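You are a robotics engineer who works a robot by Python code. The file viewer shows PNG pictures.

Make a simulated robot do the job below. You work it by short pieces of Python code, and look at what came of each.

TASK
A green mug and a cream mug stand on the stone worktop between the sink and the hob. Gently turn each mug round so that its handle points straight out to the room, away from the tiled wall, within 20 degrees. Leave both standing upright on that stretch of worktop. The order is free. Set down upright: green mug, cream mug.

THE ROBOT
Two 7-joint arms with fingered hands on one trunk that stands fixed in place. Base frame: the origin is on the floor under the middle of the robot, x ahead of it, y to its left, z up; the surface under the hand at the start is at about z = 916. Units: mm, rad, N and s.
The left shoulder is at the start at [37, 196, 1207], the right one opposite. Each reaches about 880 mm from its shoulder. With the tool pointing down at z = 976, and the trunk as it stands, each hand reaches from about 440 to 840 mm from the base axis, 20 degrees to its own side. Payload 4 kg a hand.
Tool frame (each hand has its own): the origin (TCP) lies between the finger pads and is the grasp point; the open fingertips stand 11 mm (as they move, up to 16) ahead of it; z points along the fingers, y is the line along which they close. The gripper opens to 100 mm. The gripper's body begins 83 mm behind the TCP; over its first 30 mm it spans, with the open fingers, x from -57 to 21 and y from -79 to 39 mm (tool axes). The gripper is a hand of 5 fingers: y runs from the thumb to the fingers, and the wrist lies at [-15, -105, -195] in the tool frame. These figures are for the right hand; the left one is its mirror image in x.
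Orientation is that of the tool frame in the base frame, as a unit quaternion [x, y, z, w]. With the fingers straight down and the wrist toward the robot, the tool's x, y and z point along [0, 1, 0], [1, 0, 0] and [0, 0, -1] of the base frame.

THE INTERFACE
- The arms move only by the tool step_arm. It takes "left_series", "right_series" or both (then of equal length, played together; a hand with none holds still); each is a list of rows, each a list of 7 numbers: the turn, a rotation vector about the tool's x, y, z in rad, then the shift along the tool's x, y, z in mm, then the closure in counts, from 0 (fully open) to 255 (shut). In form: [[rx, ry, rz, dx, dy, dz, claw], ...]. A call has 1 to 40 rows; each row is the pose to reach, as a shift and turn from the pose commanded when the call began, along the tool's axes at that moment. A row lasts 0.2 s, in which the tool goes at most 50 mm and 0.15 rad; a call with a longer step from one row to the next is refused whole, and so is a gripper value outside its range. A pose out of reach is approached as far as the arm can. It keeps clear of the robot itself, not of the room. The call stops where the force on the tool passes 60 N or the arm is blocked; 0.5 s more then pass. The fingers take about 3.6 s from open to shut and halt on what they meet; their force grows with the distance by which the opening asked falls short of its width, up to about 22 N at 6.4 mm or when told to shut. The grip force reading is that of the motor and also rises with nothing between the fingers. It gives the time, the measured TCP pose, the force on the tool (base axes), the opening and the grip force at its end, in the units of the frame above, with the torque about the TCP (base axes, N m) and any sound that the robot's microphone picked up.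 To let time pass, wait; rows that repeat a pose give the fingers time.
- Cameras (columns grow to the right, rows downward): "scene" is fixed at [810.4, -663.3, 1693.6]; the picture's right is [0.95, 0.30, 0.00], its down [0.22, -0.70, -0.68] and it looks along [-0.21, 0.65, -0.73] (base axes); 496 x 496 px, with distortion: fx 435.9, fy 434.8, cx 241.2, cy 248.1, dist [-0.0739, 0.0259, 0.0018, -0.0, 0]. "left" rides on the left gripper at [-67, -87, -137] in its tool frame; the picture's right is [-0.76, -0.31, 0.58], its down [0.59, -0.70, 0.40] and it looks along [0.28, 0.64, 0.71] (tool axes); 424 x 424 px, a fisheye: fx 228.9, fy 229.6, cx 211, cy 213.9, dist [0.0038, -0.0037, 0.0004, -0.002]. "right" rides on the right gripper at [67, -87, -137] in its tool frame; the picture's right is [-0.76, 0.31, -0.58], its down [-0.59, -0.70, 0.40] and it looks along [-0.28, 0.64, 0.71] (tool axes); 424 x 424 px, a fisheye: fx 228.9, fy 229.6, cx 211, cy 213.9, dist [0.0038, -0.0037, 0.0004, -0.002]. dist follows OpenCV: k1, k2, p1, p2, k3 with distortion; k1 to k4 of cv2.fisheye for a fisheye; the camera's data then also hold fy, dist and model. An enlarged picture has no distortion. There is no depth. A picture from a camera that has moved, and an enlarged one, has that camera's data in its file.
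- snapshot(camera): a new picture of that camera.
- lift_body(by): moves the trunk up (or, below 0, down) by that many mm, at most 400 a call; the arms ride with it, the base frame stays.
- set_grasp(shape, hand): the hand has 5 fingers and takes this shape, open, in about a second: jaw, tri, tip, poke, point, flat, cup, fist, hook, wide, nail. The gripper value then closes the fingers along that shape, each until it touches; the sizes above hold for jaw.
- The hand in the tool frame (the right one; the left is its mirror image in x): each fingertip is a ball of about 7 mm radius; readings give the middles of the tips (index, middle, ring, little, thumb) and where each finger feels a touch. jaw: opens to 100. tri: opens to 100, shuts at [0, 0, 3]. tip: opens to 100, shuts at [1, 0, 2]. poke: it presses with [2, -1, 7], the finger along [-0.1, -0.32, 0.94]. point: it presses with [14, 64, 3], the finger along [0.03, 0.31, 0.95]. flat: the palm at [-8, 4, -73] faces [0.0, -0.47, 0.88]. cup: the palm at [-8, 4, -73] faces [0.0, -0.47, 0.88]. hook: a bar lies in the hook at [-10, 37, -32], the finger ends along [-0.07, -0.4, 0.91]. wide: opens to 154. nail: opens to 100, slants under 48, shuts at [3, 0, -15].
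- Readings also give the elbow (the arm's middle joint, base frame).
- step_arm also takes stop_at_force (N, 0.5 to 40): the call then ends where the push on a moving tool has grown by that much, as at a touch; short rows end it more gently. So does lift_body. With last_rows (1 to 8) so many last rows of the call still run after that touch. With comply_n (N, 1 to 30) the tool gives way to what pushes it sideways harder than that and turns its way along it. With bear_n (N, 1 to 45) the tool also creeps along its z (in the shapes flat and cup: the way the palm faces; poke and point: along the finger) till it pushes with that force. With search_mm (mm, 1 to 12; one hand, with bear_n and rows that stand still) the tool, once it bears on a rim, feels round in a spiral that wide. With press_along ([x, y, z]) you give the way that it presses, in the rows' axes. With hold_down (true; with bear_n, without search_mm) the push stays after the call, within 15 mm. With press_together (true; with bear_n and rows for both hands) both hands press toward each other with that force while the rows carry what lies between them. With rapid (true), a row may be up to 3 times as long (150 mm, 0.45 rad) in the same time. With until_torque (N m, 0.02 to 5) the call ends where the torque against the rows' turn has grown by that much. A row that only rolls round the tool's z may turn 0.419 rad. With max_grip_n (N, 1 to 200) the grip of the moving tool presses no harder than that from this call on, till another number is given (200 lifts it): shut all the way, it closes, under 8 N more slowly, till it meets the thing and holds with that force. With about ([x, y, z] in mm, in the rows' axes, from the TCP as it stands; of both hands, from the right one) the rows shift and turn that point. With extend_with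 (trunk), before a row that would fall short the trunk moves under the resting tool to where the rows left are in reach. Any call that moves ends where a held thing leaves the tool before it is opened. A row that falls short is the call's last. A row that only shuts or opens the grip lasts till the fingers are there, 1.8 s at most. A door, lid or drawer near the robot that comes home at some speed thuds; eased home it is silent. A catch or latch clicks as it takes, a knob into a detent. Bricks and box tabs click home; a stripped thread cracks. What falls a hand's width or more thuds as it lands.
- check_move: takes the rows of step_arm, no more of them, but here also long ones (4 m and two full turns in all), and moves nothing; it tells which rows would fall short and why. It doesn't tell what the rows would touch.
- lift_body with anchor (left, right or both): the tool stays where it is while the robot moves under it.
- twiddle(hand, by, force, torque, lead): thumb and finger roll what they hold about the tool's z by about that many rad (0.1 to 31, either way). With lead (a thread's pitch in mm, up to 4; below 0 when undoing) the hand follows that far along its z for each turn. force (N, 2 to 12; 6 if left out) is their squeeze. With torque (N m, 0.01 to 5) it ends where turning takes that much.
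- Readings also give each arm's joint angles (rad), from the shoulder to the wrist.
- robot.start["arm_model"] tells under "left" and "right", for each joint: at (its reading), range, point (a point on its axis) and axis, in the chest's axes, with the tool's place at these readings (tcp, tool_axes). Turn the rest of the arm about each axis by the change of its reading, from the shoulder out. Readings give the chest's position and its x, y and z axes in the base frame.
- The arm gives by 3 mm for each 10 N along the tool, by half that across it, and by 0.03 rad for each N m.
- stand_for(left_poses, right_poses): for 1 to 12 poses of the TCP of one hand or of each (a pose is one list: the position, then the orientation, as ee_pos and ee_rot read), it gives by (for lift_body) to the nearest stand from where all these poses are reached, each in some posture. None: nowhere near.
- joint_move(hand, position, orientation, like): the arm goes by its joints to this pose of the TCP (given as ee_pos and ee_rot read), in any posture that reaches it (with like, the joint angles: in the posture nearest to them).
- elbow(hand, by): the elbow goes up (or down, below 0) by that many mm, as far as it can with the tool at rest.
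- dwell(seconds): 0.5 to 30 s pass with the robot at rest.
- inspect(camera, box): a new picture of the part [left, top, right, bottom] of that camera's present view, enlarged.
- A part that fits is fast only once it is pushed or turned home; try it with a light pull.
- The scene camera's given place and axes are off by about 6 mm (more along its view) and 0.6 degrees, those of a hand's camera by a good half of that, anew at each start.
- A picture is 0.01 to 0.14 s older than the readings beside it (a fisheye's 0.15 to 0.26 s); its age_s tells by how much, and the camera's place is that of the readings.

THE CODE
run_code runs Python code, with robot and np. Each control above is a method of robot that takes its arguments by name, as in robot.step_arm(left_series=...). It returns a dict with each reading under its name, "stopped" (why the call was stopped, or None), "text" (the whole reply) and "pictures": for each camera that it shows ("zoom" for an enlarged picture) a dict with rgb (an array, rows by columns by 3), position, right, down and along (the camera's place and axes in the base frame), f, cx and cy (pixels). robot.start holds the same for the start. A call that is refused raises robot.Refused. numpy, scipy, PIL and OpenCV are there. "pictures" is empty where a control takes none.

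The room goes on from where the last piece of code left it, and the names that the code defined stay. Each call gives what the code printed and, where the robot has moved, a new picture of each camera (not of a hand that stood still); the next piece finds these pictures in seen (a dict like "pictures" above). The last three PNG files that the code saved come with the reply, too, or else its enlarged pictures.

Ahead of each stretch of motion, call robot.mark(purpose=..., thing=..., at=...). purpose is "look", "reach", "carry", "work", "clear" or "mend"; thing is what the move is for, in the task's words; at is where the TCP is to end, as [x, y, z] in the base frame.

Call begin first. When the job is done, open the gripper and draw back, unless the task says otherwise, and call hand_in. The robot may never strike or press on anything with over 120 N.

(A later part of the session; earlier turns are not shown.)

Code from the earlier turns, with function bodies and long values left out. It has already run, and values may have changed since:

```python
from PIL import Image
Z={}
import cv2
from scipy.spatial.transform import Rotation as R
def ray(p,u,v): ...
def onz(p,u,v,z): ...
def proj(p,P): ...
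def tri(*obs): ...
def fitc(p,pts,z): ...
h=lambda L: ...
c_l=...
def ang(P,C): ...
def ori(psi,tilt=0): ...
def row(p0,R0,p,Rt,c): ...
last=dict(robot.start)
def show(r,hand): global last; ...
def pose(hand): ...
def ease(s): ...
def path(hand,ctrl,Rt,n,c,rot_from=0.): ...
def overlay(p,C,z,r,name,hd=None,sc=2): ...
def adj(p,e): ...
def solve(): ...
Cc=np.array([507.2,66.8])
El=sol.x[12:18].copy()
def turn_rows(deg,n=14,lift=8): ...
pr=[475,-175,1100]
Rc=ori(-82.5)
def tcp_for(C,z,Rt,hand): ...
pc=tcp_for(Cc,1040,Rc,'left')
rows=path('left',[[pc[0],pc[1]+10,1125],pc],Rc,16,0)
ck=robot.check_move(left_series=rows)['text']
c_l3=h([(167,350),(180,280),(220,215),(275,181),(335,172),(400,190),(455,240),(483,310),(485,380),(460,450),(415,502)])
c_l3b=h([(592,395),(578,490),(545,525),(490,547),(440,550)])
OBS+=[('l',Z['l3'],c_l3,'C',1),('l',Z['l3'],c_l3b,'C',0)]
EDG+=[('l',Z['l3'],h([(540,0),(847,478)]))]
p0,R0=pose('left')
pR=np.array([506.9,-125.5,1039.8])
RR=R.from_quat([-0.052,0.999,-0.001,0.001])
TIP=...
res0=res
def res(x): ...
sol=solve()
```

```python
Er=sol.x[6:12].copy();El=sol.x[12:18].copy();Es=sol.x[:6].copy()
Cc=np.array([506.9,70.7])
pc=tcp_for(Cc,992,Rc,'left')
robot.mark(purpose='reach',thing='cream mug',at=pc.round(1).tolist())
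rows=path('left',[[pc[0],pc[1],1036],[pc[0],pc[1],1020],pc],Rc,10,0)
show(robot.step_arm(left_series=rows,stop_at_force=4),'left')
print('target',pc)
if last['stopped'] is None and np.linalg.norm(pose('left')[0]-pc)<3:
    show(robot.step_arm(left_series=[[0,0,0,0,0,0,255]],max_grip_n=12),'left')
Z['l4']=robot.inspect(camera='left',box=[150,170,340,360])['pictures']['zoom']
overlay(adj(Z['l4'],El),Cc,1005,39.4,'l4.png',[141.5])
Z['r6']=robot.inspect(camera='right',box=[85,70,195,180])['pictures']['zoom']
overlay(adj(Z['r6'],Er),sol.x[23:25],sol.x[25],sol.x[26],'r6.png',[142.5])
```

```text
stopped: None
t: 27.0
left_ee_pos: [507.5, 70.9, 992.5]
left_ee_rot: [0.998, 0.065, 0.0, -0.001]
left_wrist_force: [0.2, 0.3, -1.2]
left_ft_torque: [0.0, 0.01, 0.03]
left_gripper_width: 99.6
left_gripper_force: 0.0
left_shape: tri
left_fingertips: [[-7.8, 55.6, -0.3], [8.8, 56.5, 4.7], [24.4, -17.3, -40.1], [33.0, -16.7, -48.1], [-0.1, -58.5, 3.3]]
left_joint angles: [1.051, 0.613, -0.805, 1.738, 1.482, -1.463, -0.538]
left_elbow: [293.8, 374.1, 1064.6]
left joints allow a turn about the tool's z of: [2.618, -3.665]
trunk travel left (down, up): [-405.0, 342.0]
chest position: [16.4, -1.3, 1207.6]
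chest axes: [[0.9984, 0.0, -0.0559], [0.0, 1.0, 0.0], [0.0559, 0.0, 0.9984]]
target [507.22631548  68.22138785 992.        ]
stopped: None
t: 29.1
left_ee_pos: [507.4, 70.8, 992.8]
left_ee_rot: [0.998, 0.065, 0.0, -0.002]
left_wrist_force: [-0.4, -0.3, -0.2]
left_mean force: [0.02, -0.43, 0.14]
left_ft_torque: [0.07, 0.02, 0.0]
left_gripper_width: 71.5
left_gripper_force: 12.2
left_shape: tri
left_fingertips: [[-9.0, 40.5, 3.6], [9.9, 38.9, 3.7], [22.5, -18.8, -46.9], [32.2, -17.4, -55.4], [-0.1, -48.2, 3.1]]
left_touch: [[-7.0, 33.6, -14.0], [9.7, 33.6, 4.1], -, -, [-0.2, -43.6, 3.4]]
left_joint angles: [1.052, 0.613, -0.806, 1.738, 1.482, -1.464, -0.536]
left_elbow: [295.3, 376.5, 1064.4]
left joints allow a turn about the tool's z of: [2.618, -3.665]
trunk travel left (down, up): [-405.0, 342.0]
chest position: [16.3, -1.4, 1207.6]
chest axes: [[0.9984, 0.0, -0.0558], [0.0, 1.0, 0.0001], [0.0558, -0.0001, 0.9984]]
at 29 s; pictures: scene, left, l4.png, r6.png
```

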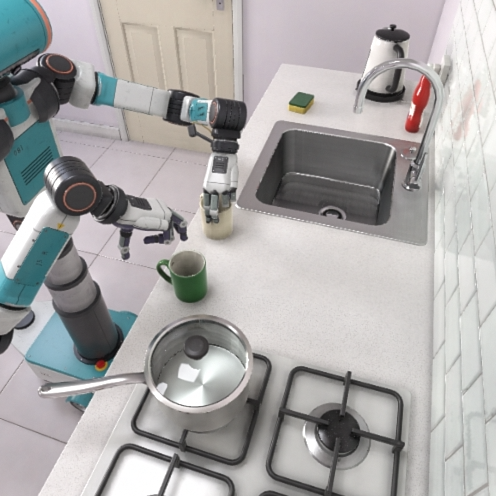

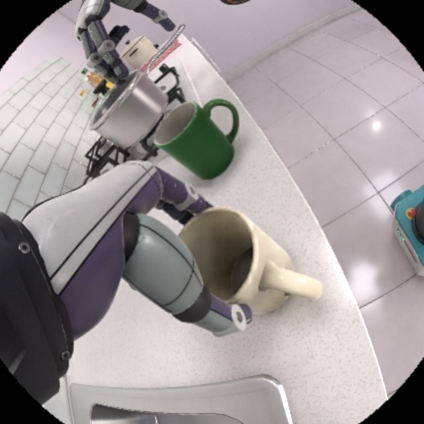

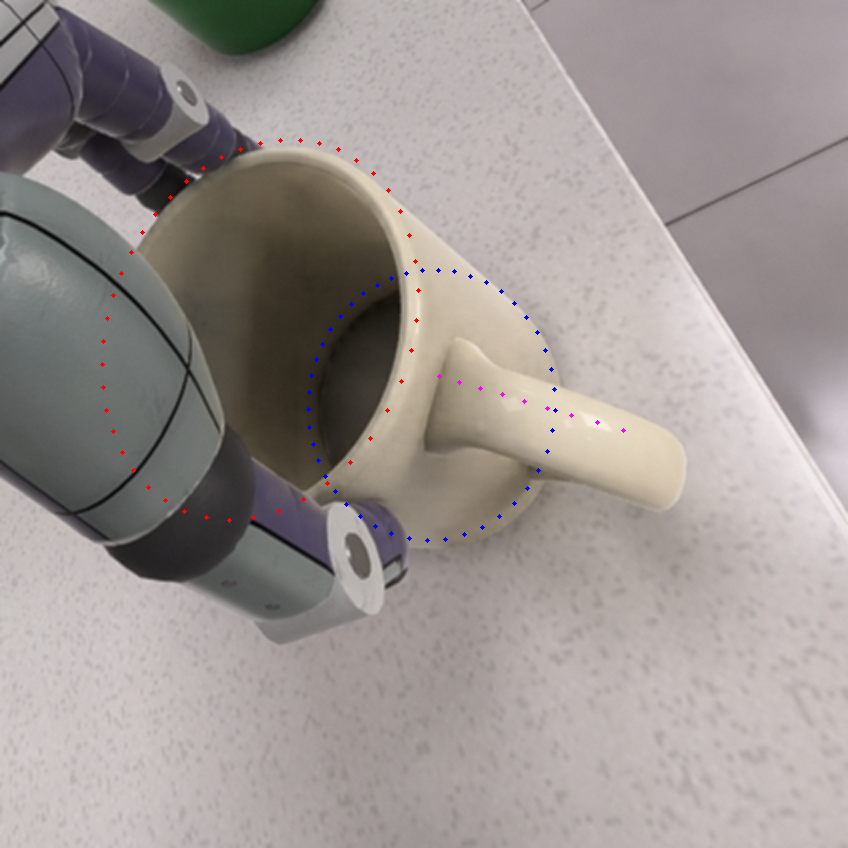

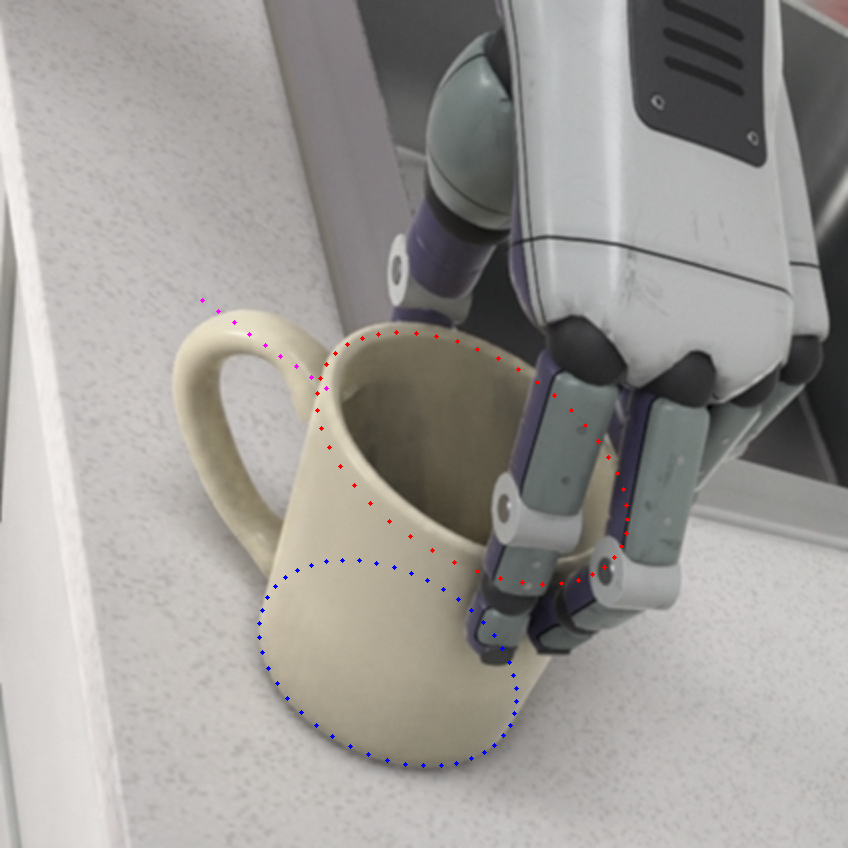

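```python
robot.mark(purpose='work',thing='cream mug',at=[510,72.3,1001])
rows=turn_rows(39,n=12)
show(robot.step_arm(left_series=rows,about=[0,-4.5,0]),'left')
Z['l5']=robot.inspect(camera='left',box=[150,170,340,360])['pictures']['zoom']
p0,R0=pose('left');Cn=(p0+R0.apply([0,-4.5,0]))[:2]
overlay(adj(Z['l5'],El),Cn,1012,39.4,'l5.png',[180])
if last['stopped'] is None and last['left_gripper_width']>67:
    robot.mark(purpose='carry',thing='cream mug',at=[float(p0[0]),float(p0[1]),992])
    rows=[[0,0,0,0,0,d,255] for d in (2,4,5.7,7,8,9,10,10.7)]
    show(robot.step_arm(left_series=rows,stop_at_force=4),'left')
Z['r7']=robot.inspect(camera='right',box=[85,70,195,180])['pictures']['zoom']
overlay(adj(Z['r7'],Er),Cn,sol.x[25],sol.x[26],'r7.png',[180])
```

```text
stopped: None
t: 32.0
left_ee_pos: [510.2, 71.2, 999.6]
left_ee_rot: [0.919, 0.393, 0.001, -0.005]
left_wrist_force: [0.0, -0.1, -3.0]
left_ft_torque: [-0.01, -0.02, 0.02]
left_gripper_width: 71.4
left_gripper_force: 11.8
left_shape: tri
left_fingertips: [[-9.0, 41.8, 4.2], [9.9, 38.9, 3.7], [23.2, -19.4, -54.9], [33.0, -17.3, -62.9], [-1.3, -48.4, 2.7]]
left_touch: [[-7.0, 33.5, -12.9], [8.6, 33.7, 4.1], -, -, [-0.5, -42.9, 3.7]]
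left_joint angles: [1.009, 0.658, -0.817, 1.991, 1.047, -1.438, 0.271]
left_elbow: [279.7, 388.9, 1060.4]
left joints allow a turn about the tool's z of: [3.142, -2.618]
trunk travel left (down, up): [-405.0, 342.0]
chest position: [16.7, -1.4, 1207.6]
chest axes: [[0.9984, 0.0, -0.0562], [0.0, 1.0, 0.0001], [0.0562, -0.0001, 0.9984]]
stopped: stopped in row 7 (left hand): the force on the tool changed by as much as was asked; the commanded pose now lies on the row's line, as far along as the tool got
t: 34.0
left_ee_pos: [508.8, 71.8, 992.8]
left_ee_rot: [0.919, 0.393, -0.001, -0.005]
left_wrist_force: [-0.7, 1.1, -2.3]
left_ft_torque: [-0.01, -0.01, 0.01]
left_gripper_width: 72.6
left_gripper_force: 12.2
left_shape: tri
left_fingertips: [[-8.8, 42.9, 3.5], [9.9, 38.9, 3.7], [23.2, -19.4, -54.9], [33.0, -17.3, -62.9], [-1.3, -48.4, 2.7]]
left_touch: [[-7.0, 35.0, -12.7], [7.9, 34.1, 4.4], -, -, [-0.1, -43.0, 3.4]]
left_joint angles: [0.993, 0.663, -0.819, 1.995, 1.04, -1.424, 0.265]
left_elbow: [277.4, 389.9, 1058.6]
left joints allow a turn about the tool's z of: [3.142, -2.618]
trunk travel left (down, up): [-405.0, 342.0]
chest position: [16.5, -1.3, 1207.5]
chest axes: [[0.9984, 0.0, -0.056], [0.0, 1.0, 0.0], [0.056, 0.0, 0.9984]]
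stopped in row 7 (left hand): the force on the tool changed by as much as was asked; the commanded pose now lies on the row's line, as far along as the tool got
at 34 s; pictures: scene, left, l5.png, r7.png
```

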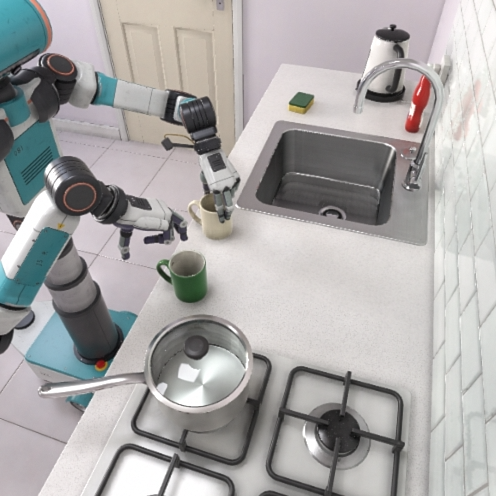

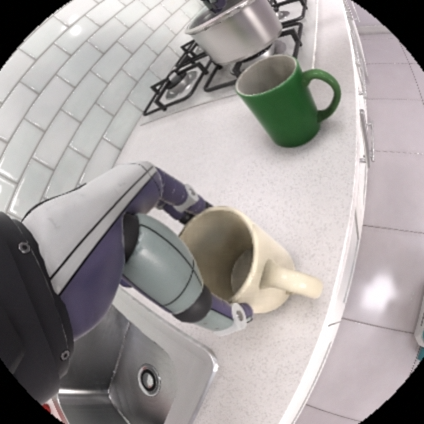

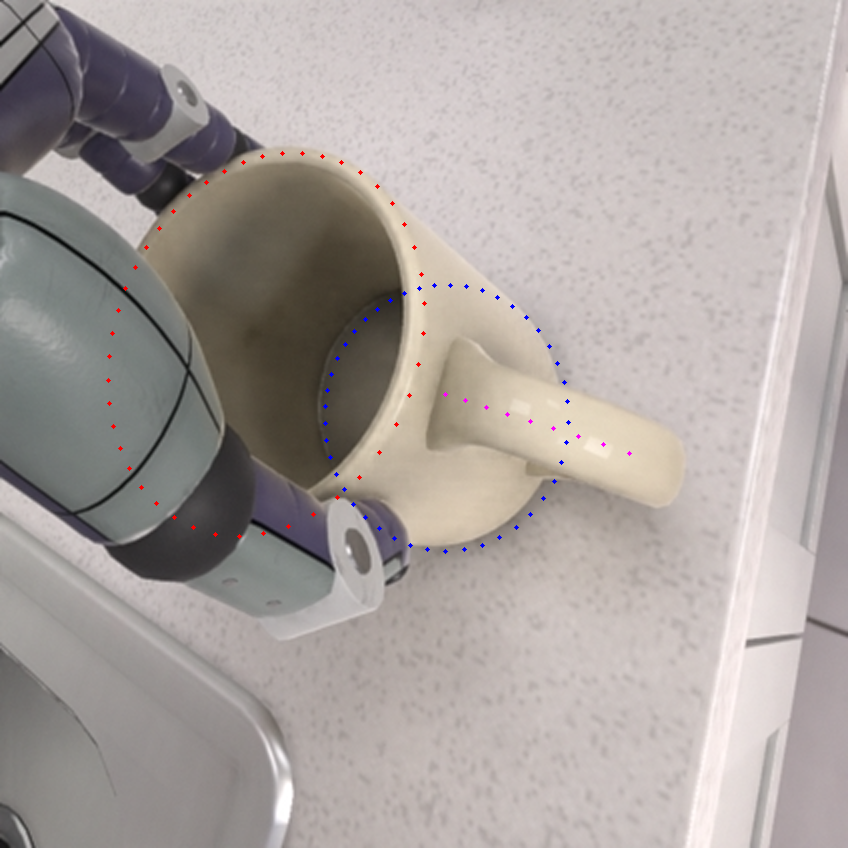

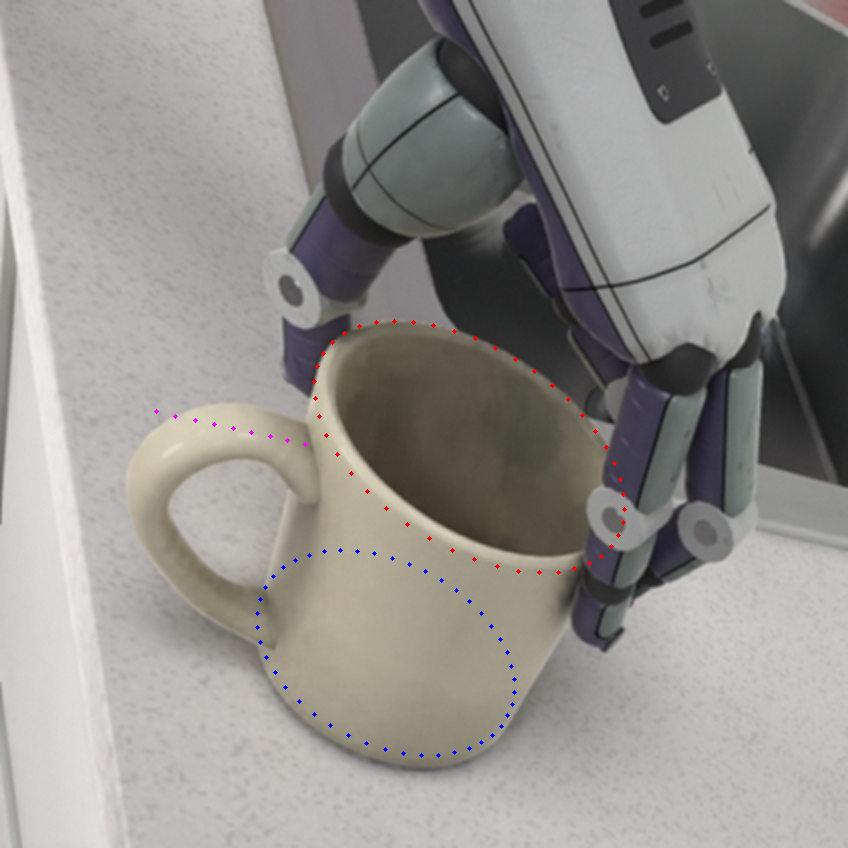

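```python
pl=[470,130,1100]
robot.mark(purpose='clear',thing='cream mug',at=pl)
show(robot.step_arm(left_series=[[0,0,0,0,0,0.8,255],[0,0,0,0,0,0.8,0]]),'left')
p0,R0=pose('left')
assert last['left_gripper_width']>95
rows=path('left',[p0+[0,0,60],p0+[0,0,95],pl],R0,10,0)
show(robot.step_arm(left_series=rows),'left')
Z['fl']=robot.inspect(camera='left',box=[205,180,335,310])['pictures']['zoom']
Z['fr']=robot.inspect(camera='right',box=[90,180,220,310])['pictures']['zoom']
Z['fs']=robot.inspect(camera='scene',box=[130,180,260,310])['pictures']['zoom']
overlay(adj(Z['fl'],El),Cc,1005,39.4,'fl.png',[160,180,200])
overlay(adj(Z['fr'],Er),[514.5,-128],1006,39.4,'fr.png',[160,180,200])
Image.fromarray(Z['fs']['rgb']).save('fs.png')
```

```text
stopped: None
t: 35.9
left_ee_pos: [510.2, 72.1, 991.0]
left_ee_rot: [0.919, 0.394, -0.001, -0.003]
left_wrist_force: [-0.6, 0.4, -1.2]
left_ft_torque: [-0.01, 0.03, -0.01]
left_gripper_width: 100.0
left_gripper_force: 0.0
left_shape: tri
left_fingertips: [[-8.9, 55.9, -0.1], [8.1, 57.3, 3.8], [24.0, -17.2, -42.0], [32.8, -15.8, -51.2], [-0.6, -58.3, 3.2]]
left_joint angles: [0.991, 0.663, -0.82, 1.993, 1.038, -1.422, 0.265]
left_elbow: [275.7, 392.0, 1057.0]
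left joints allow a turn about the tool's z of: [3.142, -2.618]
trunk travel left (down, up): [-405.0, 342.0]
chest position: [16.4, -1.3, 1207.6]
chest axes: [[0.9984, 0.0, -0.0559], [0.0, 1.0, 0.0], [0.0559, 0.0, 0.9984]]
stopped: None
t: 38.4
left_ee_pos: [470.9, 129.9, 1099.9]
left_ee_rot: [0.919, 0.394, -0.001, -0.003]
left_wrist_force: [0.7, 0.2, -1.1]
left_ft_torque: [-0.04, 0.02, -0.02]
left_gripper_width: 100.0
left_gripper_force: 0.0
left_shape: tri
left_fingertips: [[-8.9, 55.9, -0.1], [8.1, 57.3, 3.8], [23.0, -17.2, -40.7], [32.6, -16.2, -49.6], [-0.6, -58.3, 3.2]]
left_joint angles: [1.126, 0.796, -0.641, 2.11, 1.309, -1.609, 0.295]
left_elbow: [269.6, 427.0, 1108.6]
left joints allow a turn about the tool's z of: [3.142, -2.967]
trunk travel left (down, up): [-405.0, 342.0]
chest position: [16.4, -1.3, 1207.6]
chest axes: [[0.9984, -0.0001, -0.056], [0.0001, 1.0, 0.0], [0.056, 0.0, 0.9984]]
at 38 s; pictures: scene, left, fl.png, fr.png, fs.png
```

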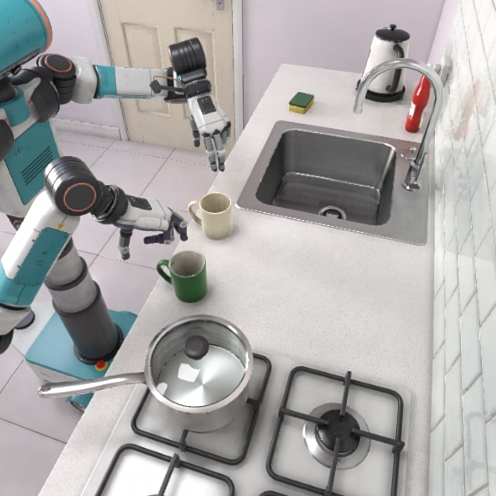

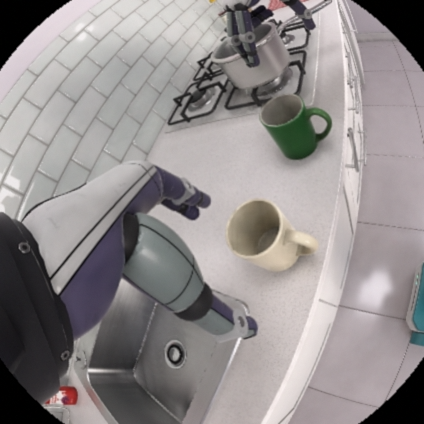

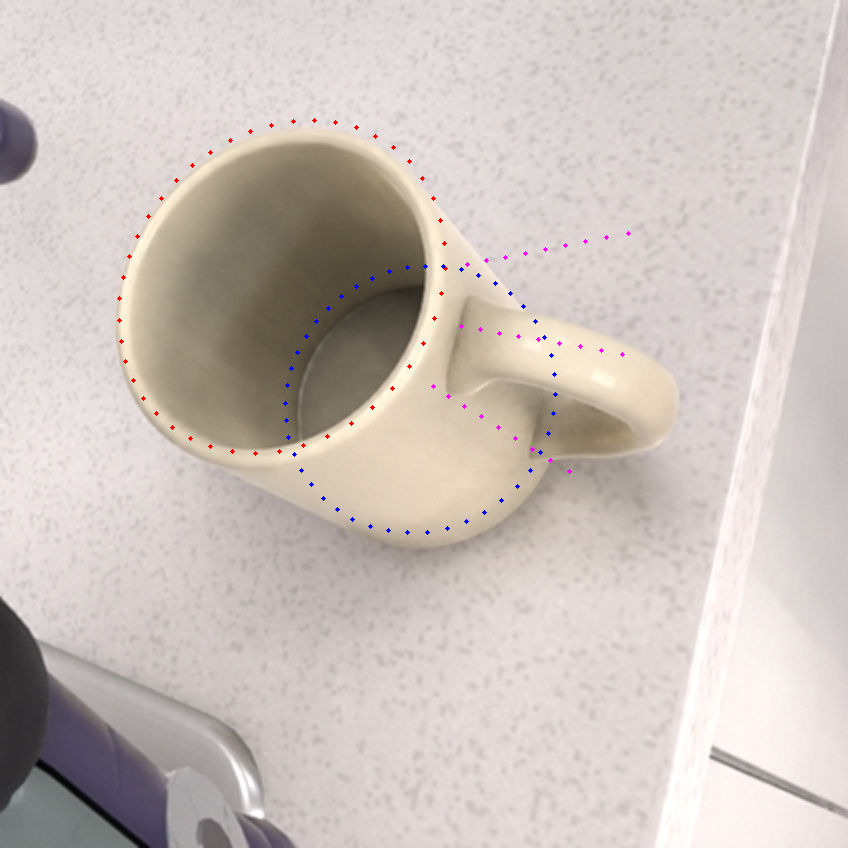

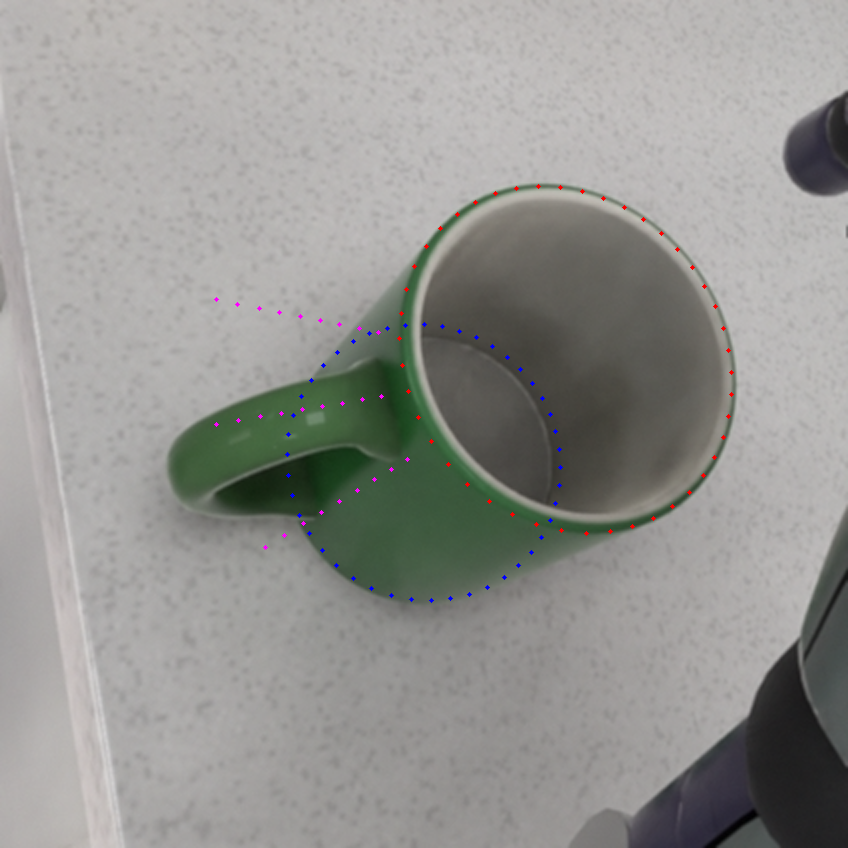

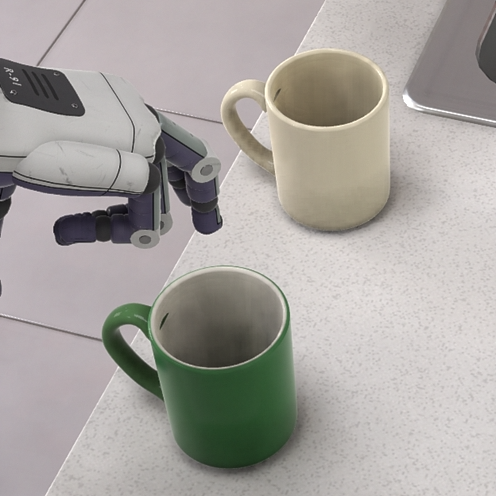

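Request:
hand_in()

```text
Handed in.
```

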